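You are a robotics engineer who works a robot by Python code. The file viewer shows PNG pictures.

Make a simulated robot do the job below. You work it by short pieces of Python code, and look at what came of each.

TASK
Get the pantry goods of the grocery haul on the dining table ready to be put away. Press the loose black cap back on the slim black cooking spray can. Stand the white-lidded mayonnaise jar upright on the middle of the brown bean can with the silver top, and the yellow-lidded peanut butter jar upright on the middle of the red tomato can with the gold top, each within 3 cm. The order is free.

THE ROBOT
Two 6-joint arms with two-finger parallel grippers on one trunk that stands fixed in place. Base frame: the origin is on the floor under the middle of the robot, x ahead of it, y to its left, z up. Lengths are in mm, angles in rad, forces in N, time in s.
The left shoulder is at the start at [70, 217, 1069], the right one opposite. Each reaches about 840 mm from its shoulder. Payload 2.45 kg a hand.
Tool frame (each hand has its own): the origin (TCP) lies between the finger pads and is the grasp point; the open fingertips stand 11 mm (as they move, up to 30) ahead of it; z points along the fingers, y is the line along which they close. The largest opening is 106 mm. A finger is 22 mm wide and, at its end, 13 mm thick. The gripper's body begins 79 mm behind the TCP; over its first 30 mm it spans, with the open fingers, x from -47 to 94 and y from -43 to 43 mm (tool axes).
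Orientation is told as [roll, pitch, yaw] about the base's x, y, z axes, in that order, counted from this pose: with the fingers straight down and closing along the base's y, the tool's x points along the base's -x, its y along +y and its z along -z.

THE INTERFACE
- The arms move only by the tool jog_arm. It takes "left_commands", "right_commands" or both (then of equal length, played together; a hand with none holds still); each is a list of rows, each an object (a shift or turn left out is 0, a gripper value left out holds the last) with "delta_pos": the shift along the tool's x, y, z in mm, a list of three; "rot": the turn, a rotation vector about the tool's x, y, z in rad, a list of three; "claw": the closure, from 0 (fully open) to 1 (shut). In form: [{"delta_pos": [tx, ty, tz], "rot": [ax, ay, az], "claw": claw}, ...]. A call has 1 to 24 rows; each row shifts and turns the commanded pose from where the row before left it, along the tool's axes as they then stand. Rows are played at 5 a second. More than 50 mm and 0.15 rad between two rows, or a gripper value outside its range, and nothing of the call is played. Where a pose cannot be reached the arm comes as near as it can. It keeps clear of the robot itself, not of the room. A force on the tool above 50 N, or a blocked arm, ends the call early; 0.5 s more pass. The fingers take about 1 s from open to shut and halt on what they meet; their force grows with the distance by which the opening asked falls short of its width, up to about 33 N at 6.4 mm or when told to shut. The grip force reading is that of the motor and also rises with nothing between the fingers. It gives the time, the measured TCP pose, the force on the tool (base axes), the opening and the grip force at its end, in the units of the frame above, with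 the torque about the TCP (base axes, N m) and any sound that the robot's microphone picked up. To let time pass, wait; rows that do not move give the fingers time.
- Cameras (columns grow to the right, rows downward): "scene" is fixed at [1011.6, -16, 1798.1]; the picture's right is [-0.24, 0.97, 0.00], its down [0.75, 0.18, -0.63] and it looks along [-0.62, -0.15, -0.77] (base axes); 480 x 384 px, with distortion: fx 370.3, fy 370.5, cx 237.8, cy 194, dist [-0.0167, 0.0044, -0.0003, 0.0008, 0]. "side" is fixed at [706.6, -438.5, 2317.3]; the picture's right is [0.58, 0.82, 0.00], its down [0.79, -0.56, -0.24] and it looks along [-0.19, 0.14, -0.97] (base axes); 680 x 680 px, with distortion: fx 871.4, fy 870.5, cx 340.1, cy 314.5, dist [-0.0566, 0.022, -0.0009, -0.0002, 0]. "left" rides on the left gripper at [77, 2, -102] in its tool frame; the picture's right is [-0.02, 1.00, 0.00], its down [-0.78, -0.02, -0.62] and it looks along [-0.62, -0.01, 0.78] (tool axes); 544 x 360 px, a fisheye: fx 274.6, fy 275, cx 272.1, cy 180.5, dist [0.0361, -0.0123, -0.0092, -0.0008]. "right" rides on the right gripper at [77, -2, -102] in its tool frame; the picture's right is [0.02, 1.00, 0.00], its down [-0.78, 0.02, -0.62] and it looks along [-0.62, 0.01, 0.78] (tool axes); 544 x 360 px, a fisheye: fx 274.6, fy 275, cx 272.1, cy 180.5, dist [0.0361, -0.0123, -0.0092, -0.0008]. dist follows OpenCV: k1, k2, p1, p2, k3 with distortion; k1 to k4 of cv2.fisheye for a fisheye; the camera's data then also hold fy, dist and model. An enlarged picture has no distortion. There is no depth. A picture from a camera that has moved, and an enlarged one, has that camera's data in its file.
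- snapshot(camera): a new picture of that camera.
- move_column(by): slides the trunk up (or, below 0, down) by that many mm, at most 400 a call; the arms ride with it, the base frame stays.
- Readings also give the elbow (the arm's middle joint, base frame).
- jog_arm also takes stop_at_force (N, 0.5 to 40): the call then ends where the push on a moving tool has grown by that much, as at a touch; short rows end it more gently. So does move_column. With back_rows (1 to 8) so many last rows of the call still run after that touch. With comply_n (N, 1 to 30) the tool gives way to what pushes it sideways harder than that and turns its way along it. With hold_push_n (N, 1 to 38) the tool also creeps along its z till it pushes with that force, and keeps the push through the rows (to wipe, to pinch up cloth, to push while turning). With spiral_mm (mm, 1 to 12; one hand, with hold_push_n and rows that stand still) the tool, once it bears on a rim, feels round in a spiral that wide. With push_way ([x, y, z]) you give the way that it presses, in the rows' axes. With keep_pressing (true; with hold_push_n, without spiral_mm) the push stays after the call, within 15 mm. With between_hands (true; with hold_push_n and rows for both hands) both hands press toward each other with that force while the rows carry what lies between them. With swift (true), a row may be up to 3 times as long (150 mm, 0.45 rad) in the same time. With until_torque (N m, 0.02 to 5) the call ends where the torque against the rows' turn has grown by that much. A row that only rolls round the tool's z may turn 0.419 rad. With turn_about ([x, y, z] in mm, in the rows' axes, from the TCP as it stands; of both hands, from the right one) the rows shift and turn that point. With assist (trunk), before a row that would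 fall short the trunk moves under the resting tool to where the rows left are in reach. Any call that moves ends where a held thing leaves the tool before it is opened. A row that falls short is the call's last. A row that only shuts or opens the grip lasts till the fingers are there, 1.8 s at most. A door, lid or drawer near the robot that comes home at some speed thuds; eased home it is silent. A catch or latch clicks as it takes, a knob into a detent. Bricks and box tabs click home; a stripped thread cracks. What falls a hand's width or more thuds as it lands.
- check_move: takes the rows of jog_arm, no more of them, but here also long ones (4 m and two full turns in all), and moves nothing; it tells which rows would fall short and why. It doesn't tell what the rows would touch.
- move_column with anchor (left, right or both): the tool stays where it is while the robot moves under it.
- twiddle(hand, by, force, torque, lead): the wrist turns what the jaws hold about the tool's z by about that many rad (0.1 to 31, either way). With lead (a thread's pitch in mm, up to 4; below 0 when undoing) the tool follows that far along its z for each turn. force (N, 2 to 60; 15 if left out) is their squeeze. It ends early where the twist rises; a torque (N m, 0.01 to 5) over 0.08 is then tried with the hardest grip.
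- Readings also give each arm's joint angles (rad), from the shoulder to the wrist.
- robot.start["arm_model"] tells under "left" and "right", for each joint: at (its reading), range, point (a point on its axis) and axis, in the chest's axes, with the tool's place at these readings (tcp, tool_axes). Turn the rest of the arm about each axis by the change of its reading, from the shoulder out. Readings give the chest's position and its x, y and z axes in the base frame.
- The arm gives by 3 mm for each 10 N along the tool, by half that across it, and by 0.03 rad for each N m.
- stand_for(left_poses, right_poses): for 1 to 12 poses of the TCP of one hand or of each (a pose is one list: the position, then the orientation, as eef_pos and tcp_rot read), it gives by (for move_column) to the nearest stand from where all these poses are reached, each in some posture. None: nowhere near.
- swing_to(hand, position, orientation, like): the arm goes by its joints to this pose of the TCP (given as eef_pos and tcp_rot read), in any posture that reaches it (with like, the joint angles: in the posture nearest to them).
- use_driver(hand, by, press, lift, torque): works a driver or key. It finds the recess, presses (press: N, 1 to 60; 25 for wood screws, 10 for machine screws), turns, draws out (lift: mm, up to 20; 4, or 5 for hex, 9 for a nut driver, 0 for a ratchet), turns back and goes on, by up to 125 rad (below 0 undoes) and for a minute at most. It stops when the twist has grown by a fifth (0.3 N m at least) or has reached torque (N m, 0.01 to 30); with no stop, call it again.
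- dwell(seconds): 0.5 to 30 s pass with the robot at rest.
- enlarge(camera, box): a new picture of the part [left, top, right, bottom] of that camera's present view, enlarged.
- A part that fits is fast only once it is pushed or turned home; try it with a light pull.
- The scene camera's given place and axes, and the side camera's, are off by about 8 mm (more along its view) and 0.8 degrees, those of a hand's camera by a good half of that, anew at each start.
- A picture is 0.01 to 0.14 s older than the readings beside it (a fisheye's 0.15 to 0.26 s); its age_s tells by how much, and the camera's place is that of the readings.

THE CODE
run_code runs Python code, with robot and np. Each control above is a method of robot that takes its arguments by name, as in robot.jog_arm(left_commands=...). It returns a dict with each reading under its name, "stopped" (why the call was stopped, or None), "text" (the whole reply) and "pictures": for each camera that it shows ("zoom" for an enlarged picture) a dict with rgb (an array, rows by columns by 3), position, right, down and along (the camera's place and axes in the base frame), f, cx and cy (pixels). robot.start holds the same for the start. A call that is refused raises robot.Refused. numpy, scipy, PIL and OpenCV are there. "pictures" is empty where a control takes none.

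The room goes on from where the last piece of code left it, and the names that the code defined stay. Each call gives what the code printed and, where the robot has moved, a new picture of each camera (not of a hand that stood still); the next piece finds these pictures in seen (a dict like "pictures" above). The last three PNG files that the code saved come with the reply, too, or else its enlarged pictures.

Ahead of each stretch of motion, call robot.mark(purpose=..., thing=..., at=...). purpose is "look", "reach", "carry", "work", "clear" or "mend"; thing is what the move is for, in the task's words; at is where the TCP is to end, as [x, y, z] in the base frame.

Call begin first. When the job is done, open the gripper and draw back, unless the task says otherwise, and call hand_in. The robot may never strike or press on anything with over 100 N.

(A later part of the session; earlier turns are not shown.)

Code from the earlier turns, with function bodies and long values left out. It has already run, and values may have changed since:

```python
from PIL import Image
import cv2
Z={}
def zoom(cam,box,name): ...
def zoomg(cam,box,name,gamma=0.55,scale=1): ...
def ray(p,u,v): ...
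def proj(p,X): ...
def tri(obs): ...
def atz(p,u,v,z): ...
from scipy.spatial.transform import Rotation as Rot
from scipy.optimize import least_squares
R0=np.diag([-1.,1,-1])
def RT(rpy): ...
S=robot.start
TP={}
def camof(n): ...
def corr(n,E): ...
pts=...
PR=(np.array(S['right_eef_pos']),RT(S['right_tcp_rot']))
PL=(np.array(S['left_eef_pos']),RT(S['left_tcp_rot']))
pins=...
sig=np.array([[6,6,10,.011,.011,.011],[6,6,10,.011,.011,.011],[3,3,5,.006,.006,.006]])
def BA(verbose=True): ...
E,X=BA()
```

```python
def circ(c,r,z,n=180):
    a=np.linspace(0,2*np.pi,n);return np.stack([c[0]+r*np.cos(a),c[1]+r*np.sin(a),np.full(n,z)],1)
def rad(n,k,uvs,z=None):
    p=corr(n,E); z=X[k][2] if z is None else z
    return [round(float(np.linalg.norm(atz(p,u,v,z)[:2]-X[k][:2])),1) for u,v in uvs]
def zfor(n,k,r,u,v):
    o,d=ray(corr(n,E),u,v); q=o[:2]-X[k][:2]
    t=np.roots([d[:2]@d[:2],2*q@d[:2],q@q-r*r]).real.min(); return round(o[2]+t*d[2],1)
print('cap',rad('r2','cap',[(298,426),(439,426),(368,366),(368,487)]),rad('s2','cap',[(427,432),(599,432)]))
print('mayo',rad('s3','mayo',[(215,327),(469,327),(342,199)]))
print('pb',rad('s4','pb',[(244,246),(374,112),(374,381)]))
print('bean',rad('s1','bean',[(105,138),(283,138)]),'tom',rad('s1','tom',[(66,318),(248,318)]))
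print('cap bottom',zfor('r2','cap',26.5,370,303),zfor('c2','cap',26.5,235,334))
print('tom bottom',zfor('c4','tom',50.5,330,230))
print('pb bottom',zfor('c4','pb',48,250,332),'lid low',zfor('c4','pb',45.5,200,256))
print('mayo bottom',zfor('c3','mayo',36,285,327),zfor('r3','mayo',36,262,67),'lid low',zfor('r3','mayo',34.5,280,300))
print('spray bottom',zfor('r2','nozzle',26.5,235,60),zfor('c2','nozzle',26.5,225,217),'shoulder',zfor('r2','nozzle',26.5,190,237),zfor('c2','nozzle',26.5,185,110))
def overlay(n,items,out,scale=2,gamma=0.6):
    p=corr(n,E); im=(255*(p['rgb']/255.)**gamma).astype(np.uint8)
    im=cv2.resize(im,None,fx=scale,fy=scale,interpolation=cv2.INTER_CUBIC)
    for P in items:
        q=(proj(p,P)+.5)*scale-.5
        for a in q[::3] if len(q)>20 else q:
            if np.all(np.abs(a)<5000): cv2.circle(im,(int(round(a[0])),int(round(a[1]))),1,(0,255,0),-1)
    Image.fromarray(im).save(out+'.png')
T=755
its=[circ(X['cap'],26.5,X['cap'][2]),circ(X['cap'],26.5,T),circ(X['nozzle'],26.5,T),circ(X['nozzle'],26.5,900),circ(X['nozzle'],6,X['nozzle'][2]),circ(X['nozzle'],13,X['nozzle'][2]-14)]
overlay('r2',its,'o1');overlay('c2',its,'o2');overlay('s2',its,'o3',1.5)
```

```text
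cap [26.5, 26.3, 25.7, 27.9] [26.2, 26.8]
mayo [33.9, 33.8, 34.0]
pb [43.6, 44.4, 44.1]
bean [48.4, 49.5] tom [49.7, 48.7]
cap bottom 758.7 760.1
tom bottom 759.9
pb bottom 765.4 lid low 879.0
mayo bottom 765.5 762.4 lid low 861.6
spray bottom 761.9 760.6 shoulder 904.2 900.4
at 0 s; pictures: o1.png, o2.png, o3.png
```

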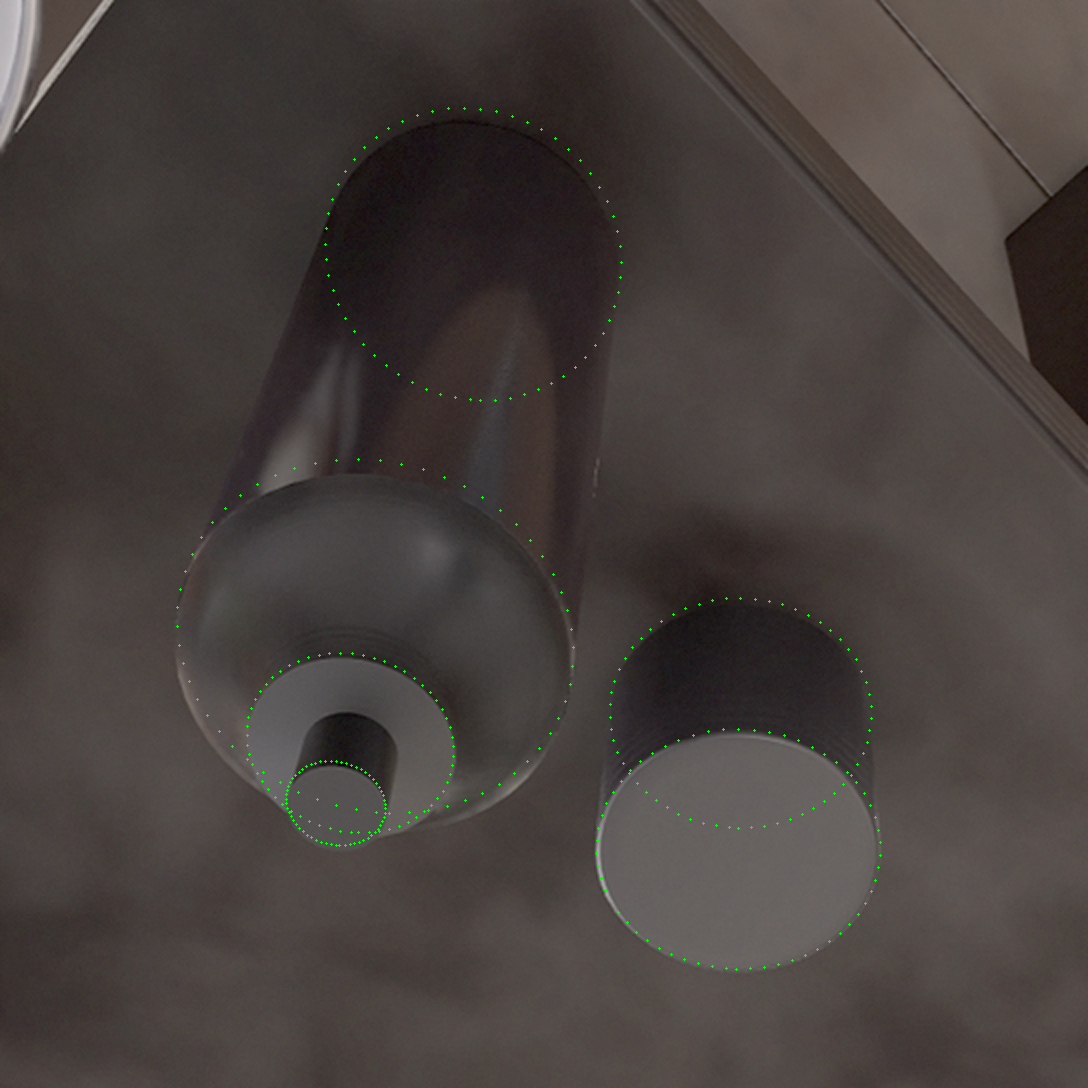

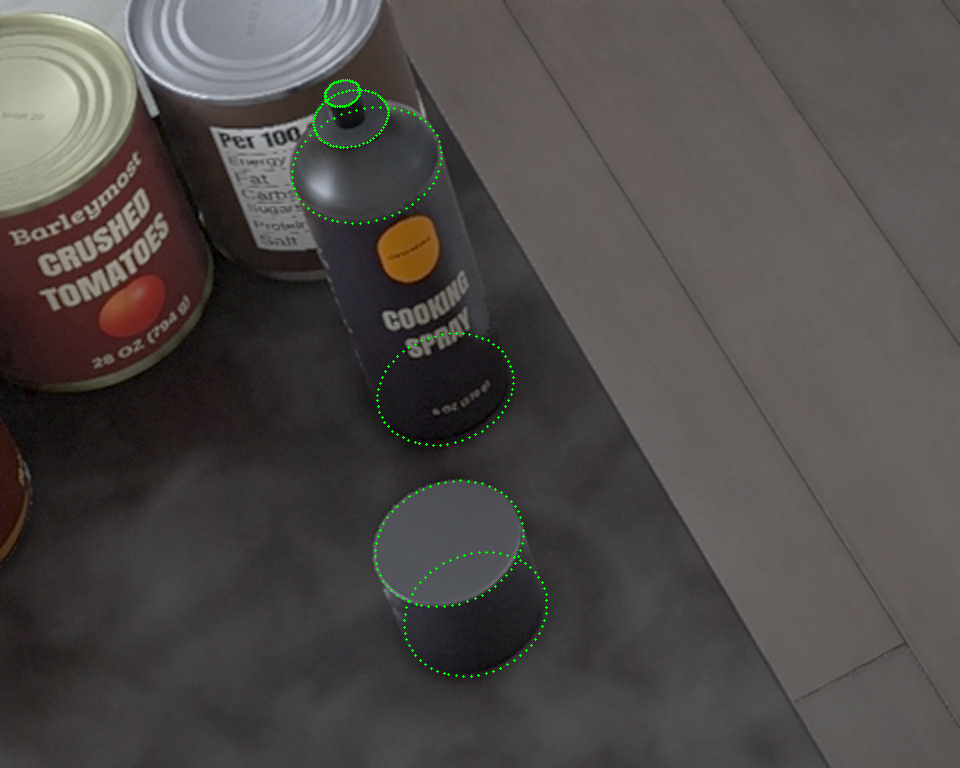

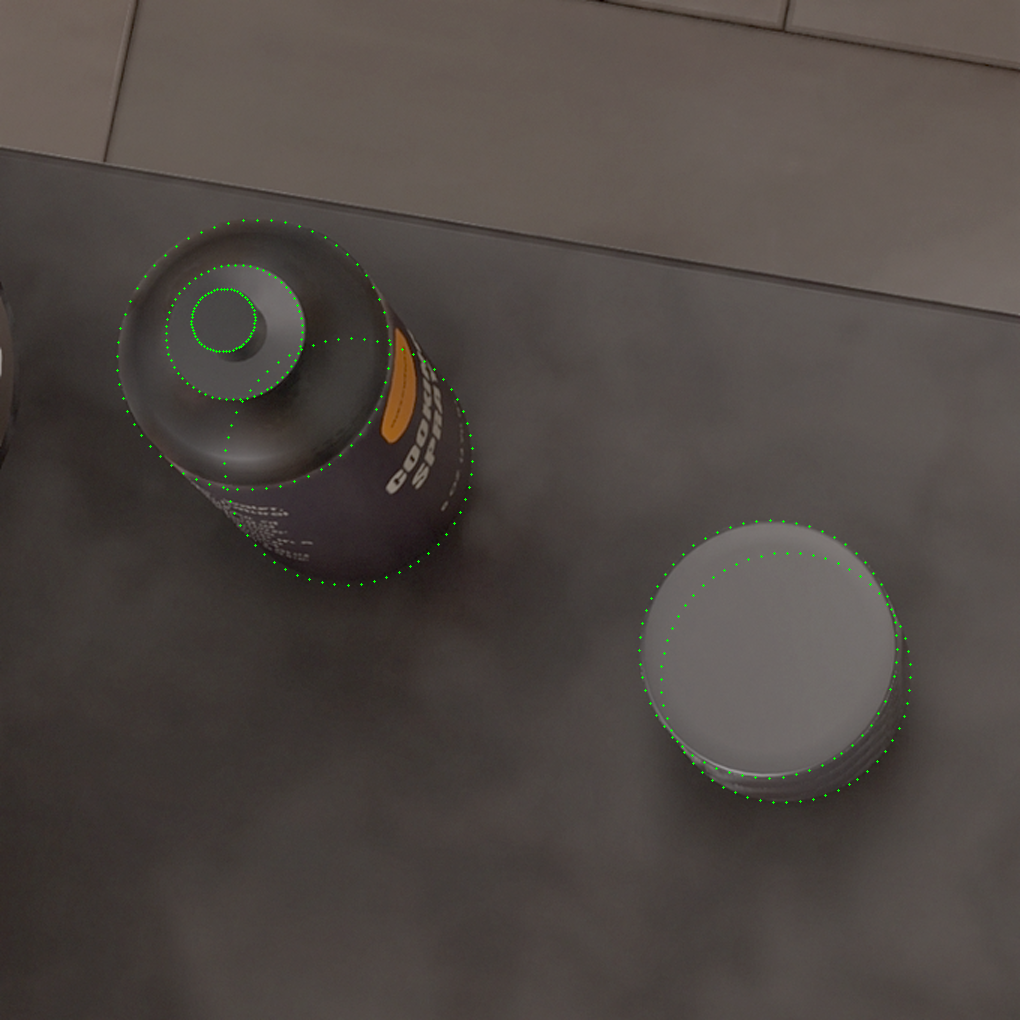

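```python
from scipy.interpolate import PchipInterpolator
ST=dict(S)
def cur(): return np.array(ST['right_eef_pos'],float),RT(ST['right_tcp_rot'])
def rows_from(poses,start=None):
    p,R=cur() if start is None else start
    rows=[]
    for q in poses:
        P=np.array(q[0],float); Rn=RT([0,0,q[1]]) if np.isscalar(q[1]) else q[1]
        row={'delta_pos':(R.T@(P-p)).tolist(),'rot':Rot.from_matrix(R.T@Rn).as_rotvec().tolist()}
        if len(q)>2 and q[2] is not None: row['claw']=float(q[2])
        rows.append(row); p,R=P,Rn
    return rows
d=np.deg2rad
keys=[((495,-424,990),d(-80)),((495,-424,797),d(-90)),((495,-424,990),d(-90)),((403,-474,990),d(-90)),((403,-474,938),d(-90)),((676,-374,868),d(-45)),((560,-430,1075),d(-45)),((400,-520,1075),d(-45)),((320,-562,1040),d(-45)),((320,-562,980),d(-45)),((507,-646,890),d(10)),((507,-646,1025),d(10)),((392,-630,1002),d(-10)),((392,-630,1090),d(-10))]
print(robot.check_move(right_commands=rows_from(keys))['text'])
print(robot.stand_for(right_poses=[list(k[0])+[0,0,k[1]] for k in keys[1:13]])['text'])
```

```text
right hand would fall short: row 5, 6, 7, 8, 9, 10, 11, 12 (row 5: the arm can't take that pose from this posture; short by 18.0 mm and 0.0 rad; another posture of the arm reaches the last pose; with assist the robot looks for a place from which the rows are in reach)
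by: None
at 0 s; pictures: scene, side
```

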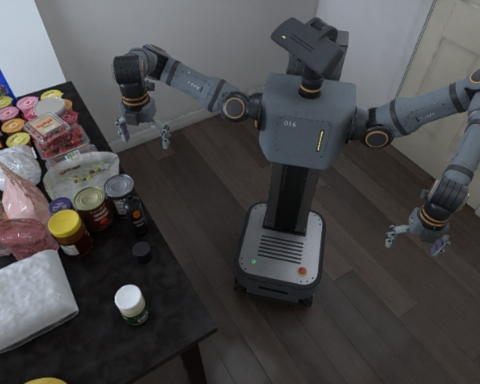

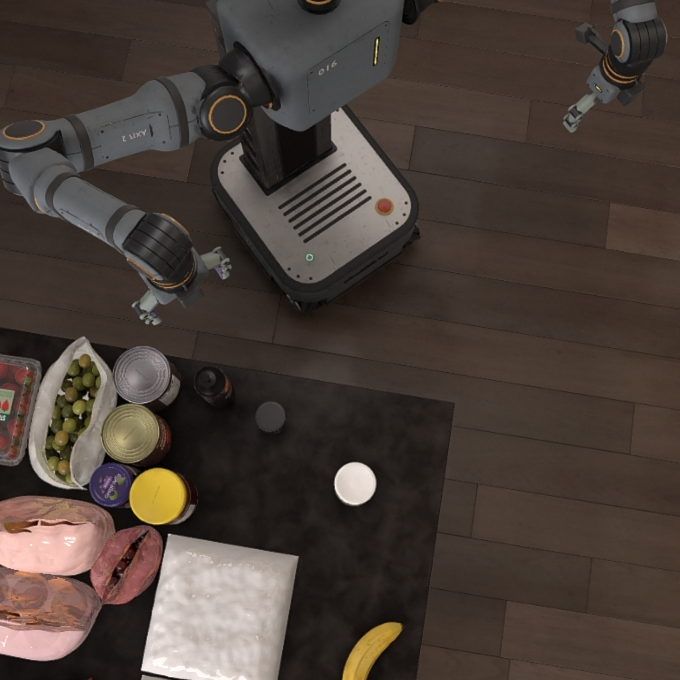

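```python
def ORI(yaw,tilt=0): return RT([0,-d(tilt),d(yaw)])
print(ORI(0,20)[:,2])
AM=S['arm_model']['right']
def fk(q):
    Rm=np.eye(3);t=np.zeros(3);P=[]
    for i in range(7):
        a=np.array(AM['axis'][i]);p=np.array(AM['point'][i]);P.append(Rm@p+t)
        if np.linalg.norm(a)<.5: continue
        Ri=Rot.from_rotvec(a/np.linalg.norm(a)*(q[i]-AM['at'][i])).as_matrix()
        t=t+Rm@(p-Ri@p);Rm=Rm@Ri
    c=np.array(ST['chest position']);A=np.array(ST['chest axes']).T
    return c+A@(Rm@np.array(AM['tcp'])+t),A@Rm@np.array(AM['tool_axes']).T,[c+A@p for p in P]
def ik(P,R,q0):
    idx=[0,1,3,4,5,6]
    def f(x):
        q=np.zeros(7);q[idx]=x;p,r,_=fk(q)
        return np.r_[p-P,200*Rot.from_matrix(R.T@r).as_rotvec()]
    s=least_squares(f,np.array(q0)[idx]);q=np.zeros(7);q[idx]=s.x
    return q,np.abs(s.fun).max()
keys=[((495,-424,950),ORI(-25)),((495,-424,808),ORI(-25)),((495,-424,1000),ORI(-25)),((403,-474,1000),ORI(-25)),((403,-474,950),ORI(-25)),((403,-474,1000),ORI(-25)),((676,-374,930),ORI(-20,15)),((676,-374,878),ORI(-20,15)),((660,-385,950),ORI(-20,15)),((500,-520,1020),ORI(-35,15)),((320,-562,1020),ORI(-45,15)),((320,-562,990),ORI(-45,15)),((320,-562,1040),ORI(-45,15)),((507,-646,950),ORI(0,20)),((507,-646,893),ORI(0,20)),((507,-646,1025),ORI(0,20)),((392,-630,1004),ORI(-20,20)),((380,-625,1090),ORI(-20,20))]
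q=ST['right_joint angles']
for P,R in keys:
    q,e=ik(np.array(P),R,q);print(P,q.round(2),round(e,2),fk(q)[2][3].round())
print(robot.check_move(right_commands=rows_from(keys))['text'])
```

```text
[ 0.34202014  0.         -0.93969262]
(495, -424, 950) [-0.41  2.47  0.    1.56  2.47 -1.17  0.43] 0.0 [ 189. -403. 1270.]
(495, -424, 808) [-0.7   2.43  0.    1.6   2.42 -0.85  0.46] 0.0 [ 238. -411. 1222.]
(495, -424, 1000) [-0.35  2.51  0.    1.49  2.53 -1.29  0.39] 0.0 [ 180. -392. 1285.]
(403, -474, 1000) [ 0.16  1.92  0.    1.74  1.94 -1.67  0.59] 0.0 [  83. -497. 1174.]
(403, -474, 950) [ 0.29  1.57  0.    1.79  1.64 -1.86  0.66] 1.5 [  98. -515. 1077.]
(403, -474, 1000) [ 0.68  1.22  0.    1.74  1.35 -2.3   0.65] 0.0 [ 157. -497. 1007.]
(676, -374, 930) [ 1.17  0.28  0.    0.98  0.08 -1.9   0.14] 0.0 [ 345. -299.  984.]
(676, -374, 878) [ 1.06  0.28  0.    1.02  0.11 -1.83  0.16] 0.0 [ 333. -300.  954.]
(660, -385, 950) [ 1.16  0.31  0.    1.06  0.11 -1.98  0.13] 0.0 [ 342. -309.  983.]
(500, -520, 1020) [ 0.98  0.87  0.    1.49  0.62 -2.26  0.39] 0.0 [ 246. -445.  986.]
(320, -562, 1020) [ 0.58  1.57  0.    1.61  1.41 -2.17  0.75] 39.85 [  95. -515. 1084.]
(320, -562, 990) [ 0.47  1.57  0.    1.61  1.42 -2.11  0.76] 48.73 [  96. -515. 1082.]
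(320, -562, 1040) [ 0.64  1.57  0.    1.61  1.41 -2.21  0.74] 33.36 [  94. -515. 1086.]
(507, -646, 950) [ 0.9   1.07  0.    1.03  0.88 -1.82 -0.48] 0.0 [ 200. -479. 1004.]
(507, -646, 893) [ 0.68  1.12  0.    1.08  1.03 -1.67 -0.44] 0.0 [ 174. -485.  987.]
(507, -646, 1025) [ 1.26  0.97  0.    0.9   0.58 -1.98 -0.59] 0.0 [ 240. -462. 1045.]
(392, -630, 1004) [ 0.49  1.57  0.    1.33  1.43 -1.82  0.07] 24.67 [  96. -515. 1082.]
(380, -625, 1090) [ 0.75  1.57  0.    1.38  1.37 -1.98  0.08] 5.9 [  92. -515. 1088.]
right hand would fall short: row 5, 7, 8, 9, 10, 11, 12, 13, 14, 17, 18 (row 5: the arm can't take that pose from this posture; short by 8.0 mm and 0.0 rad; the last pose is in reach with the trunk moved by -50.0 mm; with assist the robot looks for a place from which the rows are in reach)
at 0 s; pictures: scene, side
```

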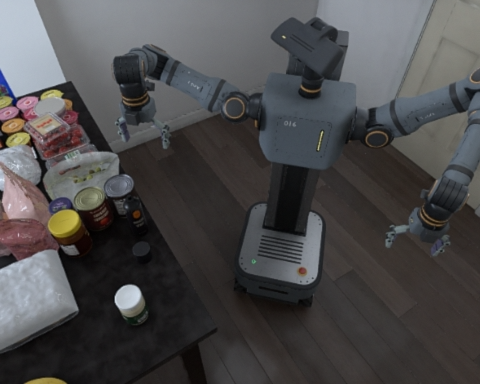

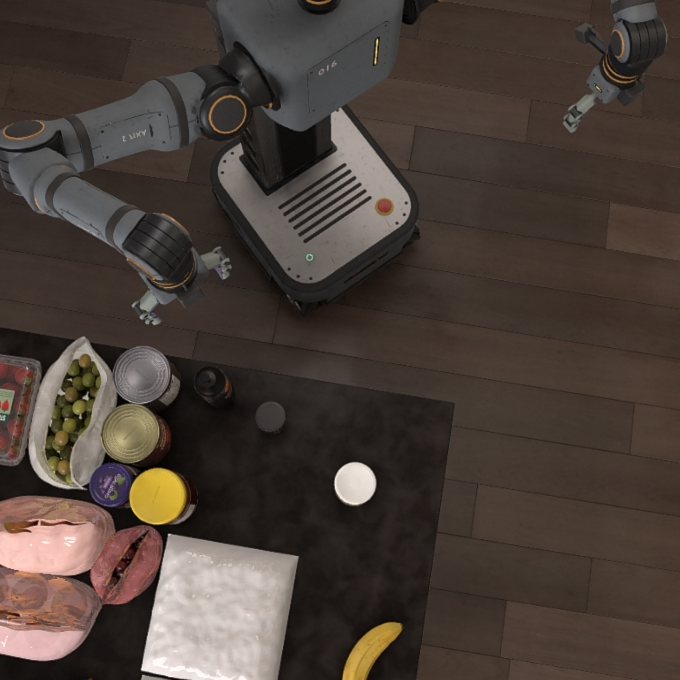

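```python
def ikb(P,R,h=0):
    idx=[0,1,3,4,5,6];P=np.array(P,float)-[0,0,h]
    def f(x):
        q=np.zeros(7);q[idx]=x;p,r,_=fk(q)
        return np.r_[p-P,200*Rot.from_matrix(R.T@r).as_rotvec()]
    rg=np.array(AM['range'])[idx].copy();rg[1,0]=1.6
    s=least_squares(f,[0.2,2.1,1.5,2.1,-1.4,0.5],bounds=(rg[:,0],rg[:,1]))
    return s.x,np.abs(s.fun).max()
tests={'cap':((495,-424,808),ORI(-25)),'capup':((495,-424,1000),ORI(-25)),'press':((403,-474,950),ORI(-25)),
'mayo10':((676,-374,878),ORI(-20,10)),'mayo15':((676,-374,878),ORI(-20,15)),'mayo15y0':((676,-374,878),ORI(0,15)),'mayo15y30':((676,-374,878),ORI(30,15)),'mayo25':((676,-374,878),ORI(0,25)),'mayo25y30':((676,-374,878),ORI(30,25)),
'bean-90':((320,-562,990),ORI(-90,15)),'bean-60':((320,-562,990),ORI(-60,15)),'bean+90':((320,-562,990),ORI(90,15)),'bean+120':((320,-562,990),ORI(120,15)),
'pb':((507,-646,893),ORI(0,20)),'pbup':((495,-620,1020),ORI(0,20)),'tom':((392,-630,1004),ORI(-45,20))}
for h in (0,-60,-120):
    print('h',h)
    for k,(P,R) in tests.items():
        q,e=ikb(P,R,h);print('  ',k,q.round(2),round(e,1))
```

```text
h 0
   cap [-0.7   2.43  1.6   2.42 -0.85  0.46] 0.0
   capup [-0.35  2.51  1.49  2.53 -1.29  0.39] 0.0
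   press [ 0.27  1.6   1.79  1.66 -1.83  0.66] 1.5
   mayo10 [-0.74  2.57  1.4   2.86 -0.59  0.05] 51.2
   mayo15 [-0.73  2.57  1.42  2.86 -0.52  0.05] 44.5
   mayo15y0 [-0.72  2.57  1.44  2.86 -0.52 -0.28] 45.5
   mayo15y30 [-0.71  2.57  1.44  2.86 -0.56 -0.77] 51.9
   mayo25 [-0.72  2.57  1.49  2.86 -0.37 -0.29] 32.6
   mayo25y30 [-0.69  2.57  1.5   2.86 -0.43 -0.75] 42.9
   bean-90 [ 0.27  1.73  1.66  1.51 -2.01  1.6 ] 41.7
   bean-60 [ 0.35  1.68  1.64  1.5  -2.01  1.06] 50.6
   bean+90 [ 0.21  1.73  1.26  1.93 -2.01 -1.81] 32.0
   bean+120 [ 0.13  1.79  1.3   1.94 -2.01 -2.31] 24.7
   pb [-0.52  2.02  1.08  2.38 -1.   -0.53] 0.0
   pbup [-0.23  2.09  1.12  2.27 -1.26 -0.41] 0.0
   tom [ 0.43  1.6   1.43  1.34 -1.82  0.58] 18.8
h -60
   cap [-0.55  2.43  1.61  2.41 -0.99  0.47] 0.0
   capup [-0.3   2.57  1.39  2.6  -1.42  0.34] 2.0
   press [ 0.15  1.97  1.72  1.99 -1.66  0.57] 0.0
   mayo10 [-0.64  2.57  1.37  2.86 -0.71  0.06] 50.0
   mayo15 [-0.62  2.57  1.42  2.82 -0.62  0.09] 45.9
   mayo15y0 [-0.62  2.57  1.41  2.86 -0.64 -0.28] 44.0
   mayo15y30 [-0.61  2.57  1.42  2.86 -0.67 -0.76] 50.6
   mayo25 [-0.61  2.57  1.47  2.86 -0.49 -0.28] 30.4
   mayo25y30 [-0.59  2.57  1.48  2.86 -0.55 -0.74] 41.0
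   bean-90 [ 0.36  1.86  1.64  1.62 -2.01  1.55] 30.8
   bean-60 [ 0.44  1.8   1.62  1.6  -2.01  1.02] 38.2
   bean+90 [ 0.23  1.87  1.25  2.04 -2.01 -1.8 ] 27.4
   bean+120 [ 0.13  1.94  1.26  2.07 -2.01 -2.33] 23.0
   pb [-0.44  2.07  1.03  2.38 -1.12 -0.52] 0.0
   pbup [-0.28  2.22  0.97  2.42 -1.36 -0.48] 0.0
   tom [ 0.6   1.6   1.46  1.31 -1.91  0.55] 5.2
h -120
   cap [-0.44  2.45  1.58  2.45 -1.13  0.44] 0.0
   capup [-0.23  2.57  1.3   2.63 -1.52  0.29] 12.9
   press [ 0.1   2.2   1.6   2.2  -1.65  0.46] 0.0
   mayo10 [-0.54  2.57  1.35  2.86 -0.81  0.07] 52.3
   mayo15 [-0.52  2.57  1.4   2.81 -0.72  0.1 ] 49.3
   mayo15y0 [-0.53  2.57  1.38  2.86 -0.74 -0.27] 46.6
   mayo15y30 [-0.52  2.57  1.39  2.86 -0.77 -0.76] 52.4
   mayo25 [-0.51  2.57  1.44  2.86 -0.6  -0.28] 32.0
   mayo25y30 [-0.49  2.57  1.45  2.86 -0.65 -0.73] 42.6
   bean-90 [ 0.43  1.97  1.61  1.7  -2.01  1.5 ] 13.9
   bean-60 [ 0.53  1.9   1.61  1.68 -2.01  0.98] 19.9
   bean+90 [ 0.24  2.    1.21  2.15 -2.01 -1.82] 20.0
   bean+120 [ 0.12  2.08  1.2   2.17 -2.01 -2.37] 21.3
   pb [-0.42  2.16  0.93  2.46 -1.24 -0.56] 0.0
   pbup [-0.39  2.34  0.72  2.58 -1.51 -0.57] 0.0
   tom [ 0.33  1.99  1.36  1.72 -1.68  0.53] 0.0
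at 0 s; pictures: none, as the robot has not moved
```

```python
AX=[np.array(a)/max(np.linalg.norm(a),1e-9) for a in AM['axis']];PT=[np.array(p) for p in AM['point']];Q0=np.array(AM['at']);RG=np.array(AM['range'])
C0=np.array(S['chest position']);A0=np.array(S['chest axes']).T;RT0=np.array(AM['tool_axes']).T
def rm(a,t):
    K=np.array([[0,-a[2],a[1]],[a[2],0,-a[0]],[-a[1],a[0],0]]);return np.eye(3)+np.sin(t)*K+(1-np.cos(t))*K@K
def sp4(k,p,h,dv):
    a=h@(p-k*(k@p));b=h@np.cross(k,p);c=dv-(h@k)*(k@p);n=np.hypot(a,b)
    if abs(c)>n: return []
    f=np.arctan2(b,a);g=np.arccos(c/n);return [f+g,f-g]
def sp1(k,p,q): return np.arctan2(k@np.cross(p,q),p@q-(k@p)*(k@q))
wr=lambda a:(a+np.pi)%(2*np.pi)-np.pi
def ika(P,R,h=0):
    Rc=A0.T@R;Pc=A0.T@(np.array(P,float)-C0-[0,0,h]);Rd=Rc@RT0.T
    W=Pc+Rd@(PT[5]-np.array(AM['tcp']))-PT[1];u=PT[3]-PT[1];f=PT[5]-PT[3];out=[]
    for t4 in sp4(AX[3],f,u,(W@W-u@u-f@f)/2):
        if wr(Q0[3]+t4)<0.15: continue
        w=u+rm(AX[3],t4)@f
        for t2 in sp4(AX[1],w,AX[0],AX[0]@W):
            t1=sp1(AX[0],rm(AX[1],t2)@w,W);Rw=(rm(AX[0],t1)@rm(AX[1],t2)@rm(AX[3],t4)).T@Rd
            for t6 in sp4(AX[5],AX[6],AX[4],AX[4]@Rw@AX[6]):
                t5=sp1(AX[4],rm(AX[5],t6)@AX[6],Rw@AX[6]);R7=(rm(AX[4],t5)@rm(AX[5],t6)).T@Rw
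                t7=sp1(AX[6],AX[5],R7@AX[5]);out.append(wr(Q0+[t1,t2,0,t4,t5,t6,t7]))
    return out
def marg(q):
    i=[0,1,3,4,5,6];return min((q-RG[:,0])[i].min(),(RG[:,1]-q)[i].min(),abs(q[1]-np.pi/2)-0.25,abs(q[5])-0.15)
def best(P,R,h,up=True):
    s=[q for q in ika(P,R,h) if (q[1]>np.pi/2)==up]
    if not s: return -9,None
    q=max(s,key=marg);return marg(q),q
for up,tilts,hs in ((True,(50,60,70,80),(-60,-120,-180,-240,-300)),(False,(15,30,45,60),(100,200,300,390))):
  for t in tilts:
    for h in hs:
        o=f'up{up} t{t} h{h}: '
        for nm,P in (('mayo',(676,-374,868)),('mayoup',(660,-400,1010)),('bean',(320,-562,980))):
            ms=[(y,best(P,ORI(y,t),h,up)[0]) for y in range(-180,180,10)]
            ok=[y for y,m in ms if m>0.04];b=max(ms,key=lambda a:a[1])
            o+=f' {nm} {(ok[0],ok[-1]) if ok else None} best {b[0]} {b[1]:.2f};'
        print(o)
```

```text
upTrue t50 h-60:  mayo (20, 40) best 30 0.07; mayoup (10, 40) best 30 0.09; bean None best -140 -0.05;
upTrue t50 h-120:  mayo (20, 40) best 30 0.06; mayoup None best 30 0.03; bean None best -130 -0.06;
upTrue t50 h-180:  mayo None best 30 0.03; mayoup None best 40 -0.04; bean None best -110 -0.00;
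upTrue t50 h-240:  mayo None best 30 -0.02; mayoup None best 30 -0.10; bean (-110, -70) best -90 0.13;
upTrue t50 h-300:  mayo None best 30 -0.07; mayoup None best 10 -0.22; bean (-90, 40) best -50 0.31;
upTrue t60 h-60:  mayo (10, 50) best 30 0.15; mayoup (10, 60) best 20 0.21; bean None best -140 -0.07;
upTrue t60 h-120:  mayo (20, 50) best 20 0.15; mayoup (0, 50) best 20 0.14; bean None best -130 -0.10;
upTrue t60 h-180:  mayo (20, 50) best 30 0.12; mayoup (20, 30) best 20 0.05; bean None best -110 -0.05;
upTrue t60 h-240:  mayo (20, 40) best 30 0.07; mayoup None best 30 -0.02; bean (-100, -90) best -90 0.07;
upTrue t60 h-300:  mayo None best 30 0.01; mayoup None best 30 -0.10; bean (-90, 40) best -70 0.28;
upTrue t70 h-60:  mayo (0, 50) best 20 0.21; mayoup (-10, 60) best 30 0.29; bean None best -130 -0.10;
upTrue t70 h-120:  mayo (0, 50) best 20 0.22; mayoup (20, 60) best 20 0.24; bean None best -130 -0.15;
upTrue t70 h-180:  mayo (0, 60) best 30 0.21; mayoup (10, 50) best 20 0.15; bean None best -110 -0.12;
upTrue t70 h-240:  mayo (20, 50) best 20 0.16; mayoup (20, 40) best 30 0.06; bean None best -100 0.00;
upTrue t70 h-300:  mayo (10, 40) best 30 0.10; mayoup None best 30 -0.02; bean (-100, 50) best -80 0.20;
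upTrue t80 h-60:  mayo (0, 40) best 20 0.22; mayoup (-10, 60) best 30 0.36; bean None best -130 -0.15;
upTrue t80 h-120:  mayo (0, 50) best 20 0.27; mayoup (-10, 60) best 30 0.31; bean None best -130 -0.21;
upTrue t80 h-180:  mayo (0, 50) best 20 0.28; mayoup (20, 50) best 20 0.24; bean None best -120 -0.20;
upTrue t80 h-240:  mayo (0, 60) best 30 0.23; mayoup (10, 50) best 20 0.15; bean None best -100 -0.10;
upTrue t80 h-300:  mayo (0, 50) best 20 0.18; mayoup (20, 30) best 30 0.05; bean (-100, -80) best -90 0.09;
upFalse t15 h100:  mayo (-90, 60) best 50 0.41; mayoup (-100, 70) best 70 0.17; bean None best -180 -9.00;
upFalse t15 h200:  mayo (-60, 30) best -10 0.67; mayoup (-100, 70) best 70 0.33; bean None best -180 -9.00;
upFalse t15 h300:  mayo None best -180 -9.00; mayoup (-90, 50) best 10 0.53; bean None best 160 -0.07;
upFalse t15 h390:  mayo None best -180 -9.00; mayoup (-50, 20) best -20 0.56; bean (-180, 150) best -160 0.35;
upFalse t30 h100:  mayo (-90, 60) best 10 0.59; mayoup (-100, 70) best 10 0.29; bean None best 140 -0.15;
upFalse t30 h200:  mayo (-70, 40) best 20 0.79; mayoup (-100, 60) best 10 0.50; bean None best 130 -0.03;
upFalse t30 h300:  mayo (-40, 10) best -10 0.64; mayoup (-90, 50) best 0 0.73; bean (-150, 130) best -130 0.21;
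upFalse t30 h390:  mayo None best -180 -9.00; mayoup (-70, 30) best 10 0.80; bean (-180, 170) best -110 0.45;
upFalse t45 h100:  mayo (-80, 60) best 0 0.85; mayoup (-100, 60) best 10 0.60; bean None best 110 -0.26;
upFalse t45 h200:  mayo (-70, 40) best 30 0.85; mayoup (-90, 60) best -10 0.76; bean None best 100 -0.00;
upFalse t45 h300:  mayo (-50, 20) best -40 0.51; mayoup (-80, 50) best -10 0.83; bean (-120, 90) best -100 0.28;
upFalse t45 h390:  mayo None best -180 -9.00; mayoup (-70, 30) best 20 0.70; bean (-180, 70) best -90 0.57;
upFalse t60 h100:  mayo (-80, 50) best 40 0.73; mayoup (-90, 60) best -20 0.72; bean None best 90 -0.16;
upFalse t60 h200:  mayo (-70, 40) best 30 0.72; mayoup (-90, 50) best -20 0.82; bean (80, 80) best 80 0.05;
upFalse t60 h300:  mayo (-40, 20) best -40 0.44; mayoup (-80, 40) best 40 0.73; bean (-110, 70) best -80 0.36;
upFalse t60 h390:  mayo None best -180 -9.00; mayoup (-60, 30) best -40 0.53; bean (-150, 40) best -80 0.70;
at 0 s; pictures: none, as the robot has not moved
```

```python
for h in (270,300,330):
    print('h',h)
    for nm,P,R in [('above',(403,-474,1010),ORI(-25)),('press',(403,-474,950),ORI(-25))]+[(f'{nm} y{y} t{t}',P,ORI(y,t)) for t in (30,38) for nm,P,ys in (('mayo',(676,-374,870),(-20,)),('bean',(320,-562,1005),(-90,-120)),('pb',(507,-646,893),(0,-20,-90)),('tom',(392,-630,1025),(-70,-90)))for y in ys]:
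        m,q=best(P,R,h,False);print('  ',nm,round(m,2),None if q is None else q.round(2))
qa=best((495,-424,808),ORI(-25),0,True)[1];qb=best((403,-474,1015),ORI(-25),300,False)[1]
for s in np.linspace(0,1,11):
    p,R,J=fk(qa+(qb-qa)*s);print((p+[0,0,300]).round(),R[:,2].round(2),(J[3]+[0,0,300]).round())
p=corr('s4',E)
print('cherry bag tip',[atz(p,335,410,z).round() for z in (800,850,900)],'white corner',atz(p,430,430,820).round(),'pink',atz(p,172,410,820).round())
```

```text
h 270
   above -0.19 [-0.28  1.51  0.    1.79  1.45 -1.31  0.66]
   press 0.2 [-0.13  1.12  0.    1.7   1.11 -1.49  0.55]
   mayo y-20 t30 0.63 [ 0.61  0.23  0.    0.85  0.07 -0.96  0.24]
   bean y-90 t30 -9 None
   bean y-120 t30 -9 None
   pb y0 t30 0.43 [ 0.33  0.89  0.    0.75  1.22 -0.95 -0.77]
   pb y-20 t30 0.43 [ 0.2   0.89  0.    0.97  0.96 -0.86 -0.15]
   pb y-90 t30 0.7 [ 0.58  0.61  0.    0.74  0.01 -1.23  1.25]
   tom y-70 t30 -9 None
   tom y-90 t30 -9 None
   mayo y-20 t38 0.62 [ 0.5   0.22  0.    0.97  0.01 -0.84  0.3 ]
   bean y-90 t38 -9 None
   bean y-120 t38 0.06 [-0.26  1.26  0.    1.84  0.73 -1.87  2.32]
   pb y0 t38 0.4 [ 0.2   0.92  0.    0.82  1.45 -0.8  -0.87]
   pb y-20 t38 0.4 [ 0.05  0.92  0.    1.06  1.03 -0.66 -0.1 ]
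   pb y-90 t38 0.75 [ 0.53  0.57  0.    0.8  -0.16 -1.21  1.35]
   tom y-70 t38 -9 None
   tom y-90 t38 -9 None
h 300
   above 0.06 [-0.17  1.26  0.    1.75  1.23 -1.46  0.61]
   press 0.32 [-0.11  1.    0.    1.64  1.   -1.5   0.5 ]
   mayo y-20 t30 0.61 [ 0.66  0.21  0.    0.68  0.05 -0.84  0.24]
   bean y-90 t30 -9 None
   bean y-120 t30 -0.14 [-0.45  1.46  0.    1.8   0.99 -1.55  2.43]
   pb y0 t30 0.5 [ 0.43  0.82  0.    0.57  1.19 -0.9  -0.91]
   pb y-20 t30 0.5 [ 0.26  0.82  0.    0.84  0.94 -0.81 -0.24]
   pb y-90 t30 0.51 [ 0.66  0.57  0.    0.54 -0.05 -1.1   1.26]
   tom y-70 t30 -9 None
   tom y-90 t30 -0.07 [-0.29  1.39  0.    1.63  0.84 -1.36  1.76]
   mayo y-20 t38 0.58 [ 0.54  0.21  0.    0.82 -0.01 -0.73  0.31]
   bean y-90 t38 -9 None
   bean y-120 t38 0.12 [-0.22  1.09  0.    1.78  0.55 -1.89  2.23]
   pb y0 t38 0.48 [ 0.3   0.84  0.    0.64  1.44 -0.78 -1.01]
   pb y-20 t38 0.47 [ 0.12  0.84  0.    0.94  1.03 -0.62 -0.22]
   pb y-90 t38 0.58 [ 0.59  0.54  0.    0.62 -0.22 -1.09  1.38]
   tom y-70 t38 -9 None
   tom y-90 t38 0.07 [-0.24  1.25  0.    1.67  0.57 -1.47  1.77]
h 330
   above 0.2 [-0.13  1.12  0.    1.7   1.11 -1.49  0.55]
   press 0.41 [-0.09  0.91  0.    1.57  0.91 -1.48  0.44]
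   mayo y-20 t30 0.35 [ 0.77  0.2   0.    0.39  0.03 -0.66  0.23]
   bean y-90 t30 -9 None
   bean y-120 t30 0.14 [-0.31  1.18  0.    1.74  0.74 -1.67  2.29]
   pb y0 t30 -9 None
   pb y-20 t30 0.56 [ 0.35  0.76  0.    0.67  0.94 -0.74 -0.37]
   pb y-90 t30 -9 None
   tom y-70 t30 -9 None
   tom y-90 t30 0.12 [-0.2   1.2   0.    1.57  0.67 -1.4   1.67]
   mayo y-20 t38 0.44 [ 0.61  0.19  0.    0.61 -0.03 -0.59  0.31]
   bean y-90 t38 -9 None
   bean y-120 t38 0.14 [-0.19  0.96  0.    1.72  0.41 -1.86  2.16]
   pb y0 t38 0.2 [ 0.57  0.77  0.    0.24  1.46 -0.77 -1.33]
   pb y-20 t38 0.42 [ 0.21  0.77  0.    0.78  1.06 -0.57 -0.37]
   pb y-90 t38 -9 None
   tom y-70 t38 -9 None
   tom y-90 t38 0.22 [-0.18  1.1   0.    1.61  0.43 -1.47  1.7 ]
[ 495. -424. 1108.] [ 0. -0. -1.] [ 238. -411. 1522.]
[ 476. -445. 1107.] [-0.02  0.01 -1.  ] [ 216. -436. 1512.]
[ 458. -463. 1103.] [-0.03  0.01 -1.  ] [ 193. -457. 1497.]
[ 441. -477. 1097.] [-0.04  0.02 -1.  ] [ 171. -476. 1479.]
[ 427. -487. 1088.] [-0.04  0.02 -1.  ] [ 151. -491. 1457.]
[ 415. -493. 1077.] [-0.05  0.02 -1.  ] [ 133. -503. 1432.]
[ 406. -496. 1064.] [-0.04  0.02 -1.  ] [ 117. -510. 1405.]
[ 400. -495. 1051.] [-0.04  0.02 -1.  ] [ 104. -514. 1375.]
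[ 398. -491. 1038.] [-0.03  0.01 -1.  ] [  94. -514. 1344.]
[ 399. -484. 1026.] [-0.02  0.01 -1.  ] [  87. -511. 1312.]
[ 403. -474. 1015.] [ 0. -0. -1.] [  84. -503. 1281.]
cherry bag tip [array([ 534., -703.,  800.]), array([ 539., -694.,  850.]), array([ 545., -686.,  900.])] white corner [ 561. -676.  820.] pink [ 503. -746.  820.]
at 0 s; pictures: none, as the robot has not moved
```

```python
from scipy.spatial.transform import Slerp
def ease(n,a=0.25):
    t=np.linspace(0,1,2001);v=np.clip(np.minimum(t,1-t)/a,0,1);s=np.cumsum(v);s/=s[-1]
    return np.interp(np.arange(1,n+1)/n,t,s)
def bez(ctrl,m=400):
    c=np.array(ctrl,float)[:,None,:].repeat(m,1);t=np.linspace(0,1,m)[None,:,None]
    while len(c)>1: c=c[:-1]*(1-t)+c[1:]*t
    return c[0]
def path(ctrl,R1,n,claw=None,rs=(0,1),cs=(0,0.7),start=None,a=0.25):
    p,R=cur() if start is None else start
    c=bez([p]+list(ctrl));L=np.r_[0,np.cumsum(np.linalg.norm(np.diff(c,axis=0),axis=1))]
    sl=Slerp([0,1],Rot.from_matrix([R,R if R1 is None else R1]));out=[]
    for s in ease(n,a):
        P=[np.interp(s*L[-1],L,c[:,i]) for i in range(3)]
        k=None if claw is None else claw[0]+(claw[1]-claw[0])*np.clip((s-cs[0])/(cs[1]-cs[0]),0,1)
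        out.append((P,sl(np.clip((s-rs[0])/(rs[1]-rs[0]),0,1)).as_matrix(),k))
    return out
def upd(r):
    for k,v in r.items():
        if k!='pictures': ST[k]=v
    print('\n'.join(l for l in r['text'].split('\n') if not l.startswith('left_') and not l.startswith('chest axes')))
    return r
def go(poses,**kw): return upd(robot.jog_arm(right_commands=rows_from(poses),**kw))
ps=path([(480,-424,1070),(495,-424,950)],ORI(-25),11,claw=(0,0.27))
print(robot.check_move(right_commands=rows_from(ps))['text'])
robot.mark(purpose='reach',thing='loose black cap',at=[495,-424,808])
r=go(ps)
```

```text
every row is in reach
clock: 3.4
right_eef_pos: [494.0, -423.5, 951.3]
right_tcp_rot: [-0.005, -0.003, -0.439]
right_contact_force: [0.3, -0.6, -0.9]
right_wrist_torque: [-0.01, 0.03, -0.04]
right_opening: 78.0
right_finger_force: 0.0
right_joint angles: [-0.384, 2.457, 0.0, 1.576, 2.452, -1.178, 0.443]
right_elbow: [184.2, -406.0, 1273.1]
right joints allow a turn about the tool's z of: [2.443, -3.316]
trunk travel left (down, up): [-541.0, 399.0]
chest position: [3.1, -0.3, 1069.0]
at 3 s; pictures: scene, right, side
```

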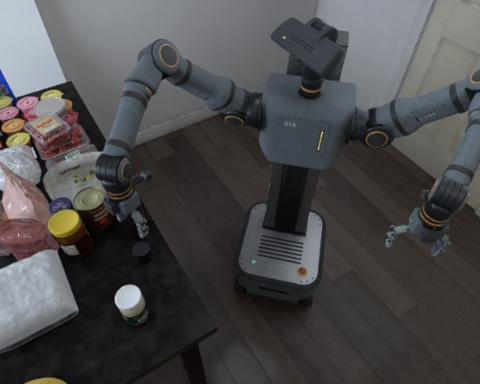

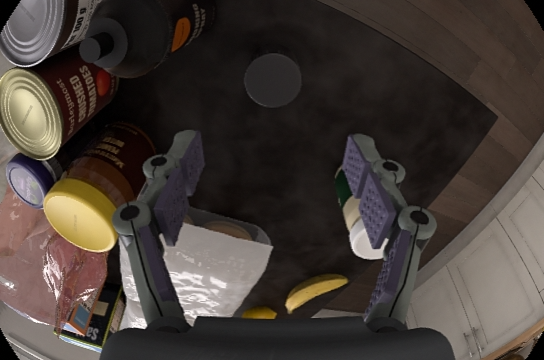

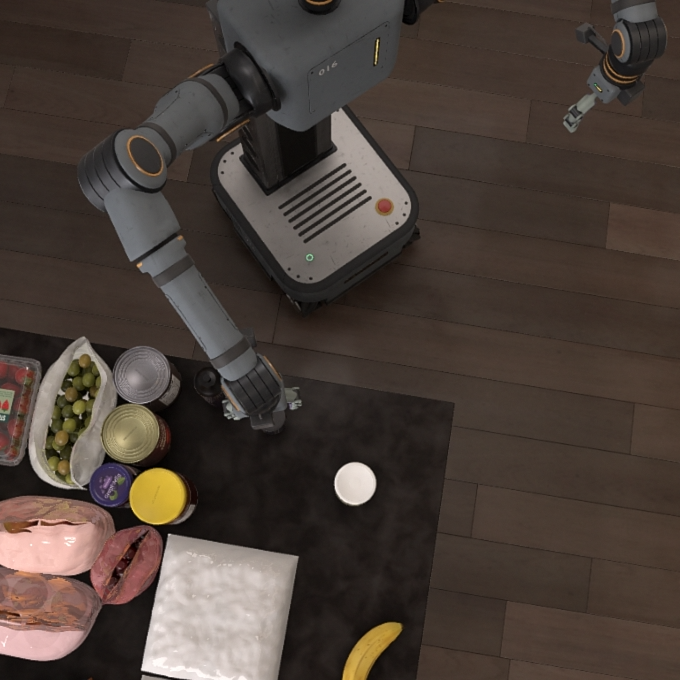

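```python
def zoom(cam,box,name):
    p=robot.enlarge(camera=cam,box=box)['pictures']['zoom'];Z[name]=p;return p
zoom('right',[225,30,320,125],'h1');zoom('right',[70,0,170,100],'h2');zoom('right',[25,120,215,270],'h3')
T=760
def model(): return [circ(X['cap'],26.5,X['cap'][2]),circ(X['nozzle'],26.5,X['nozzle'][2]-38.5),circ(X['nozzle'],6,X['nozzle'][2]),circ(X['nozzle'],13,X['nozzle'][2]-14),circ(X['pb'],44,X['pb'][2]),circ(X['tom'],49.5,X['tom'][2]),circ(X['bean'],49,X['bean'][2]),circ(X['mayo'],34,X['mayo'][2]),np.array(list(X.values()))]
for n in ('h1','h2','h3'): overlay(n,model(),'o'+n)
print(proj(corr('h1',E),X['cap']),proj(corr('h2',E),X['nozzle']),proj(corr('h3',E),X['pb']))
```

```text
[[274.76893039 324.79809323]] [[208.89052629 324.60820465]] [[227.02484249 327.44503244]]
at 3 s; pictures: oh1.png, oh2.png, oh3.png
```

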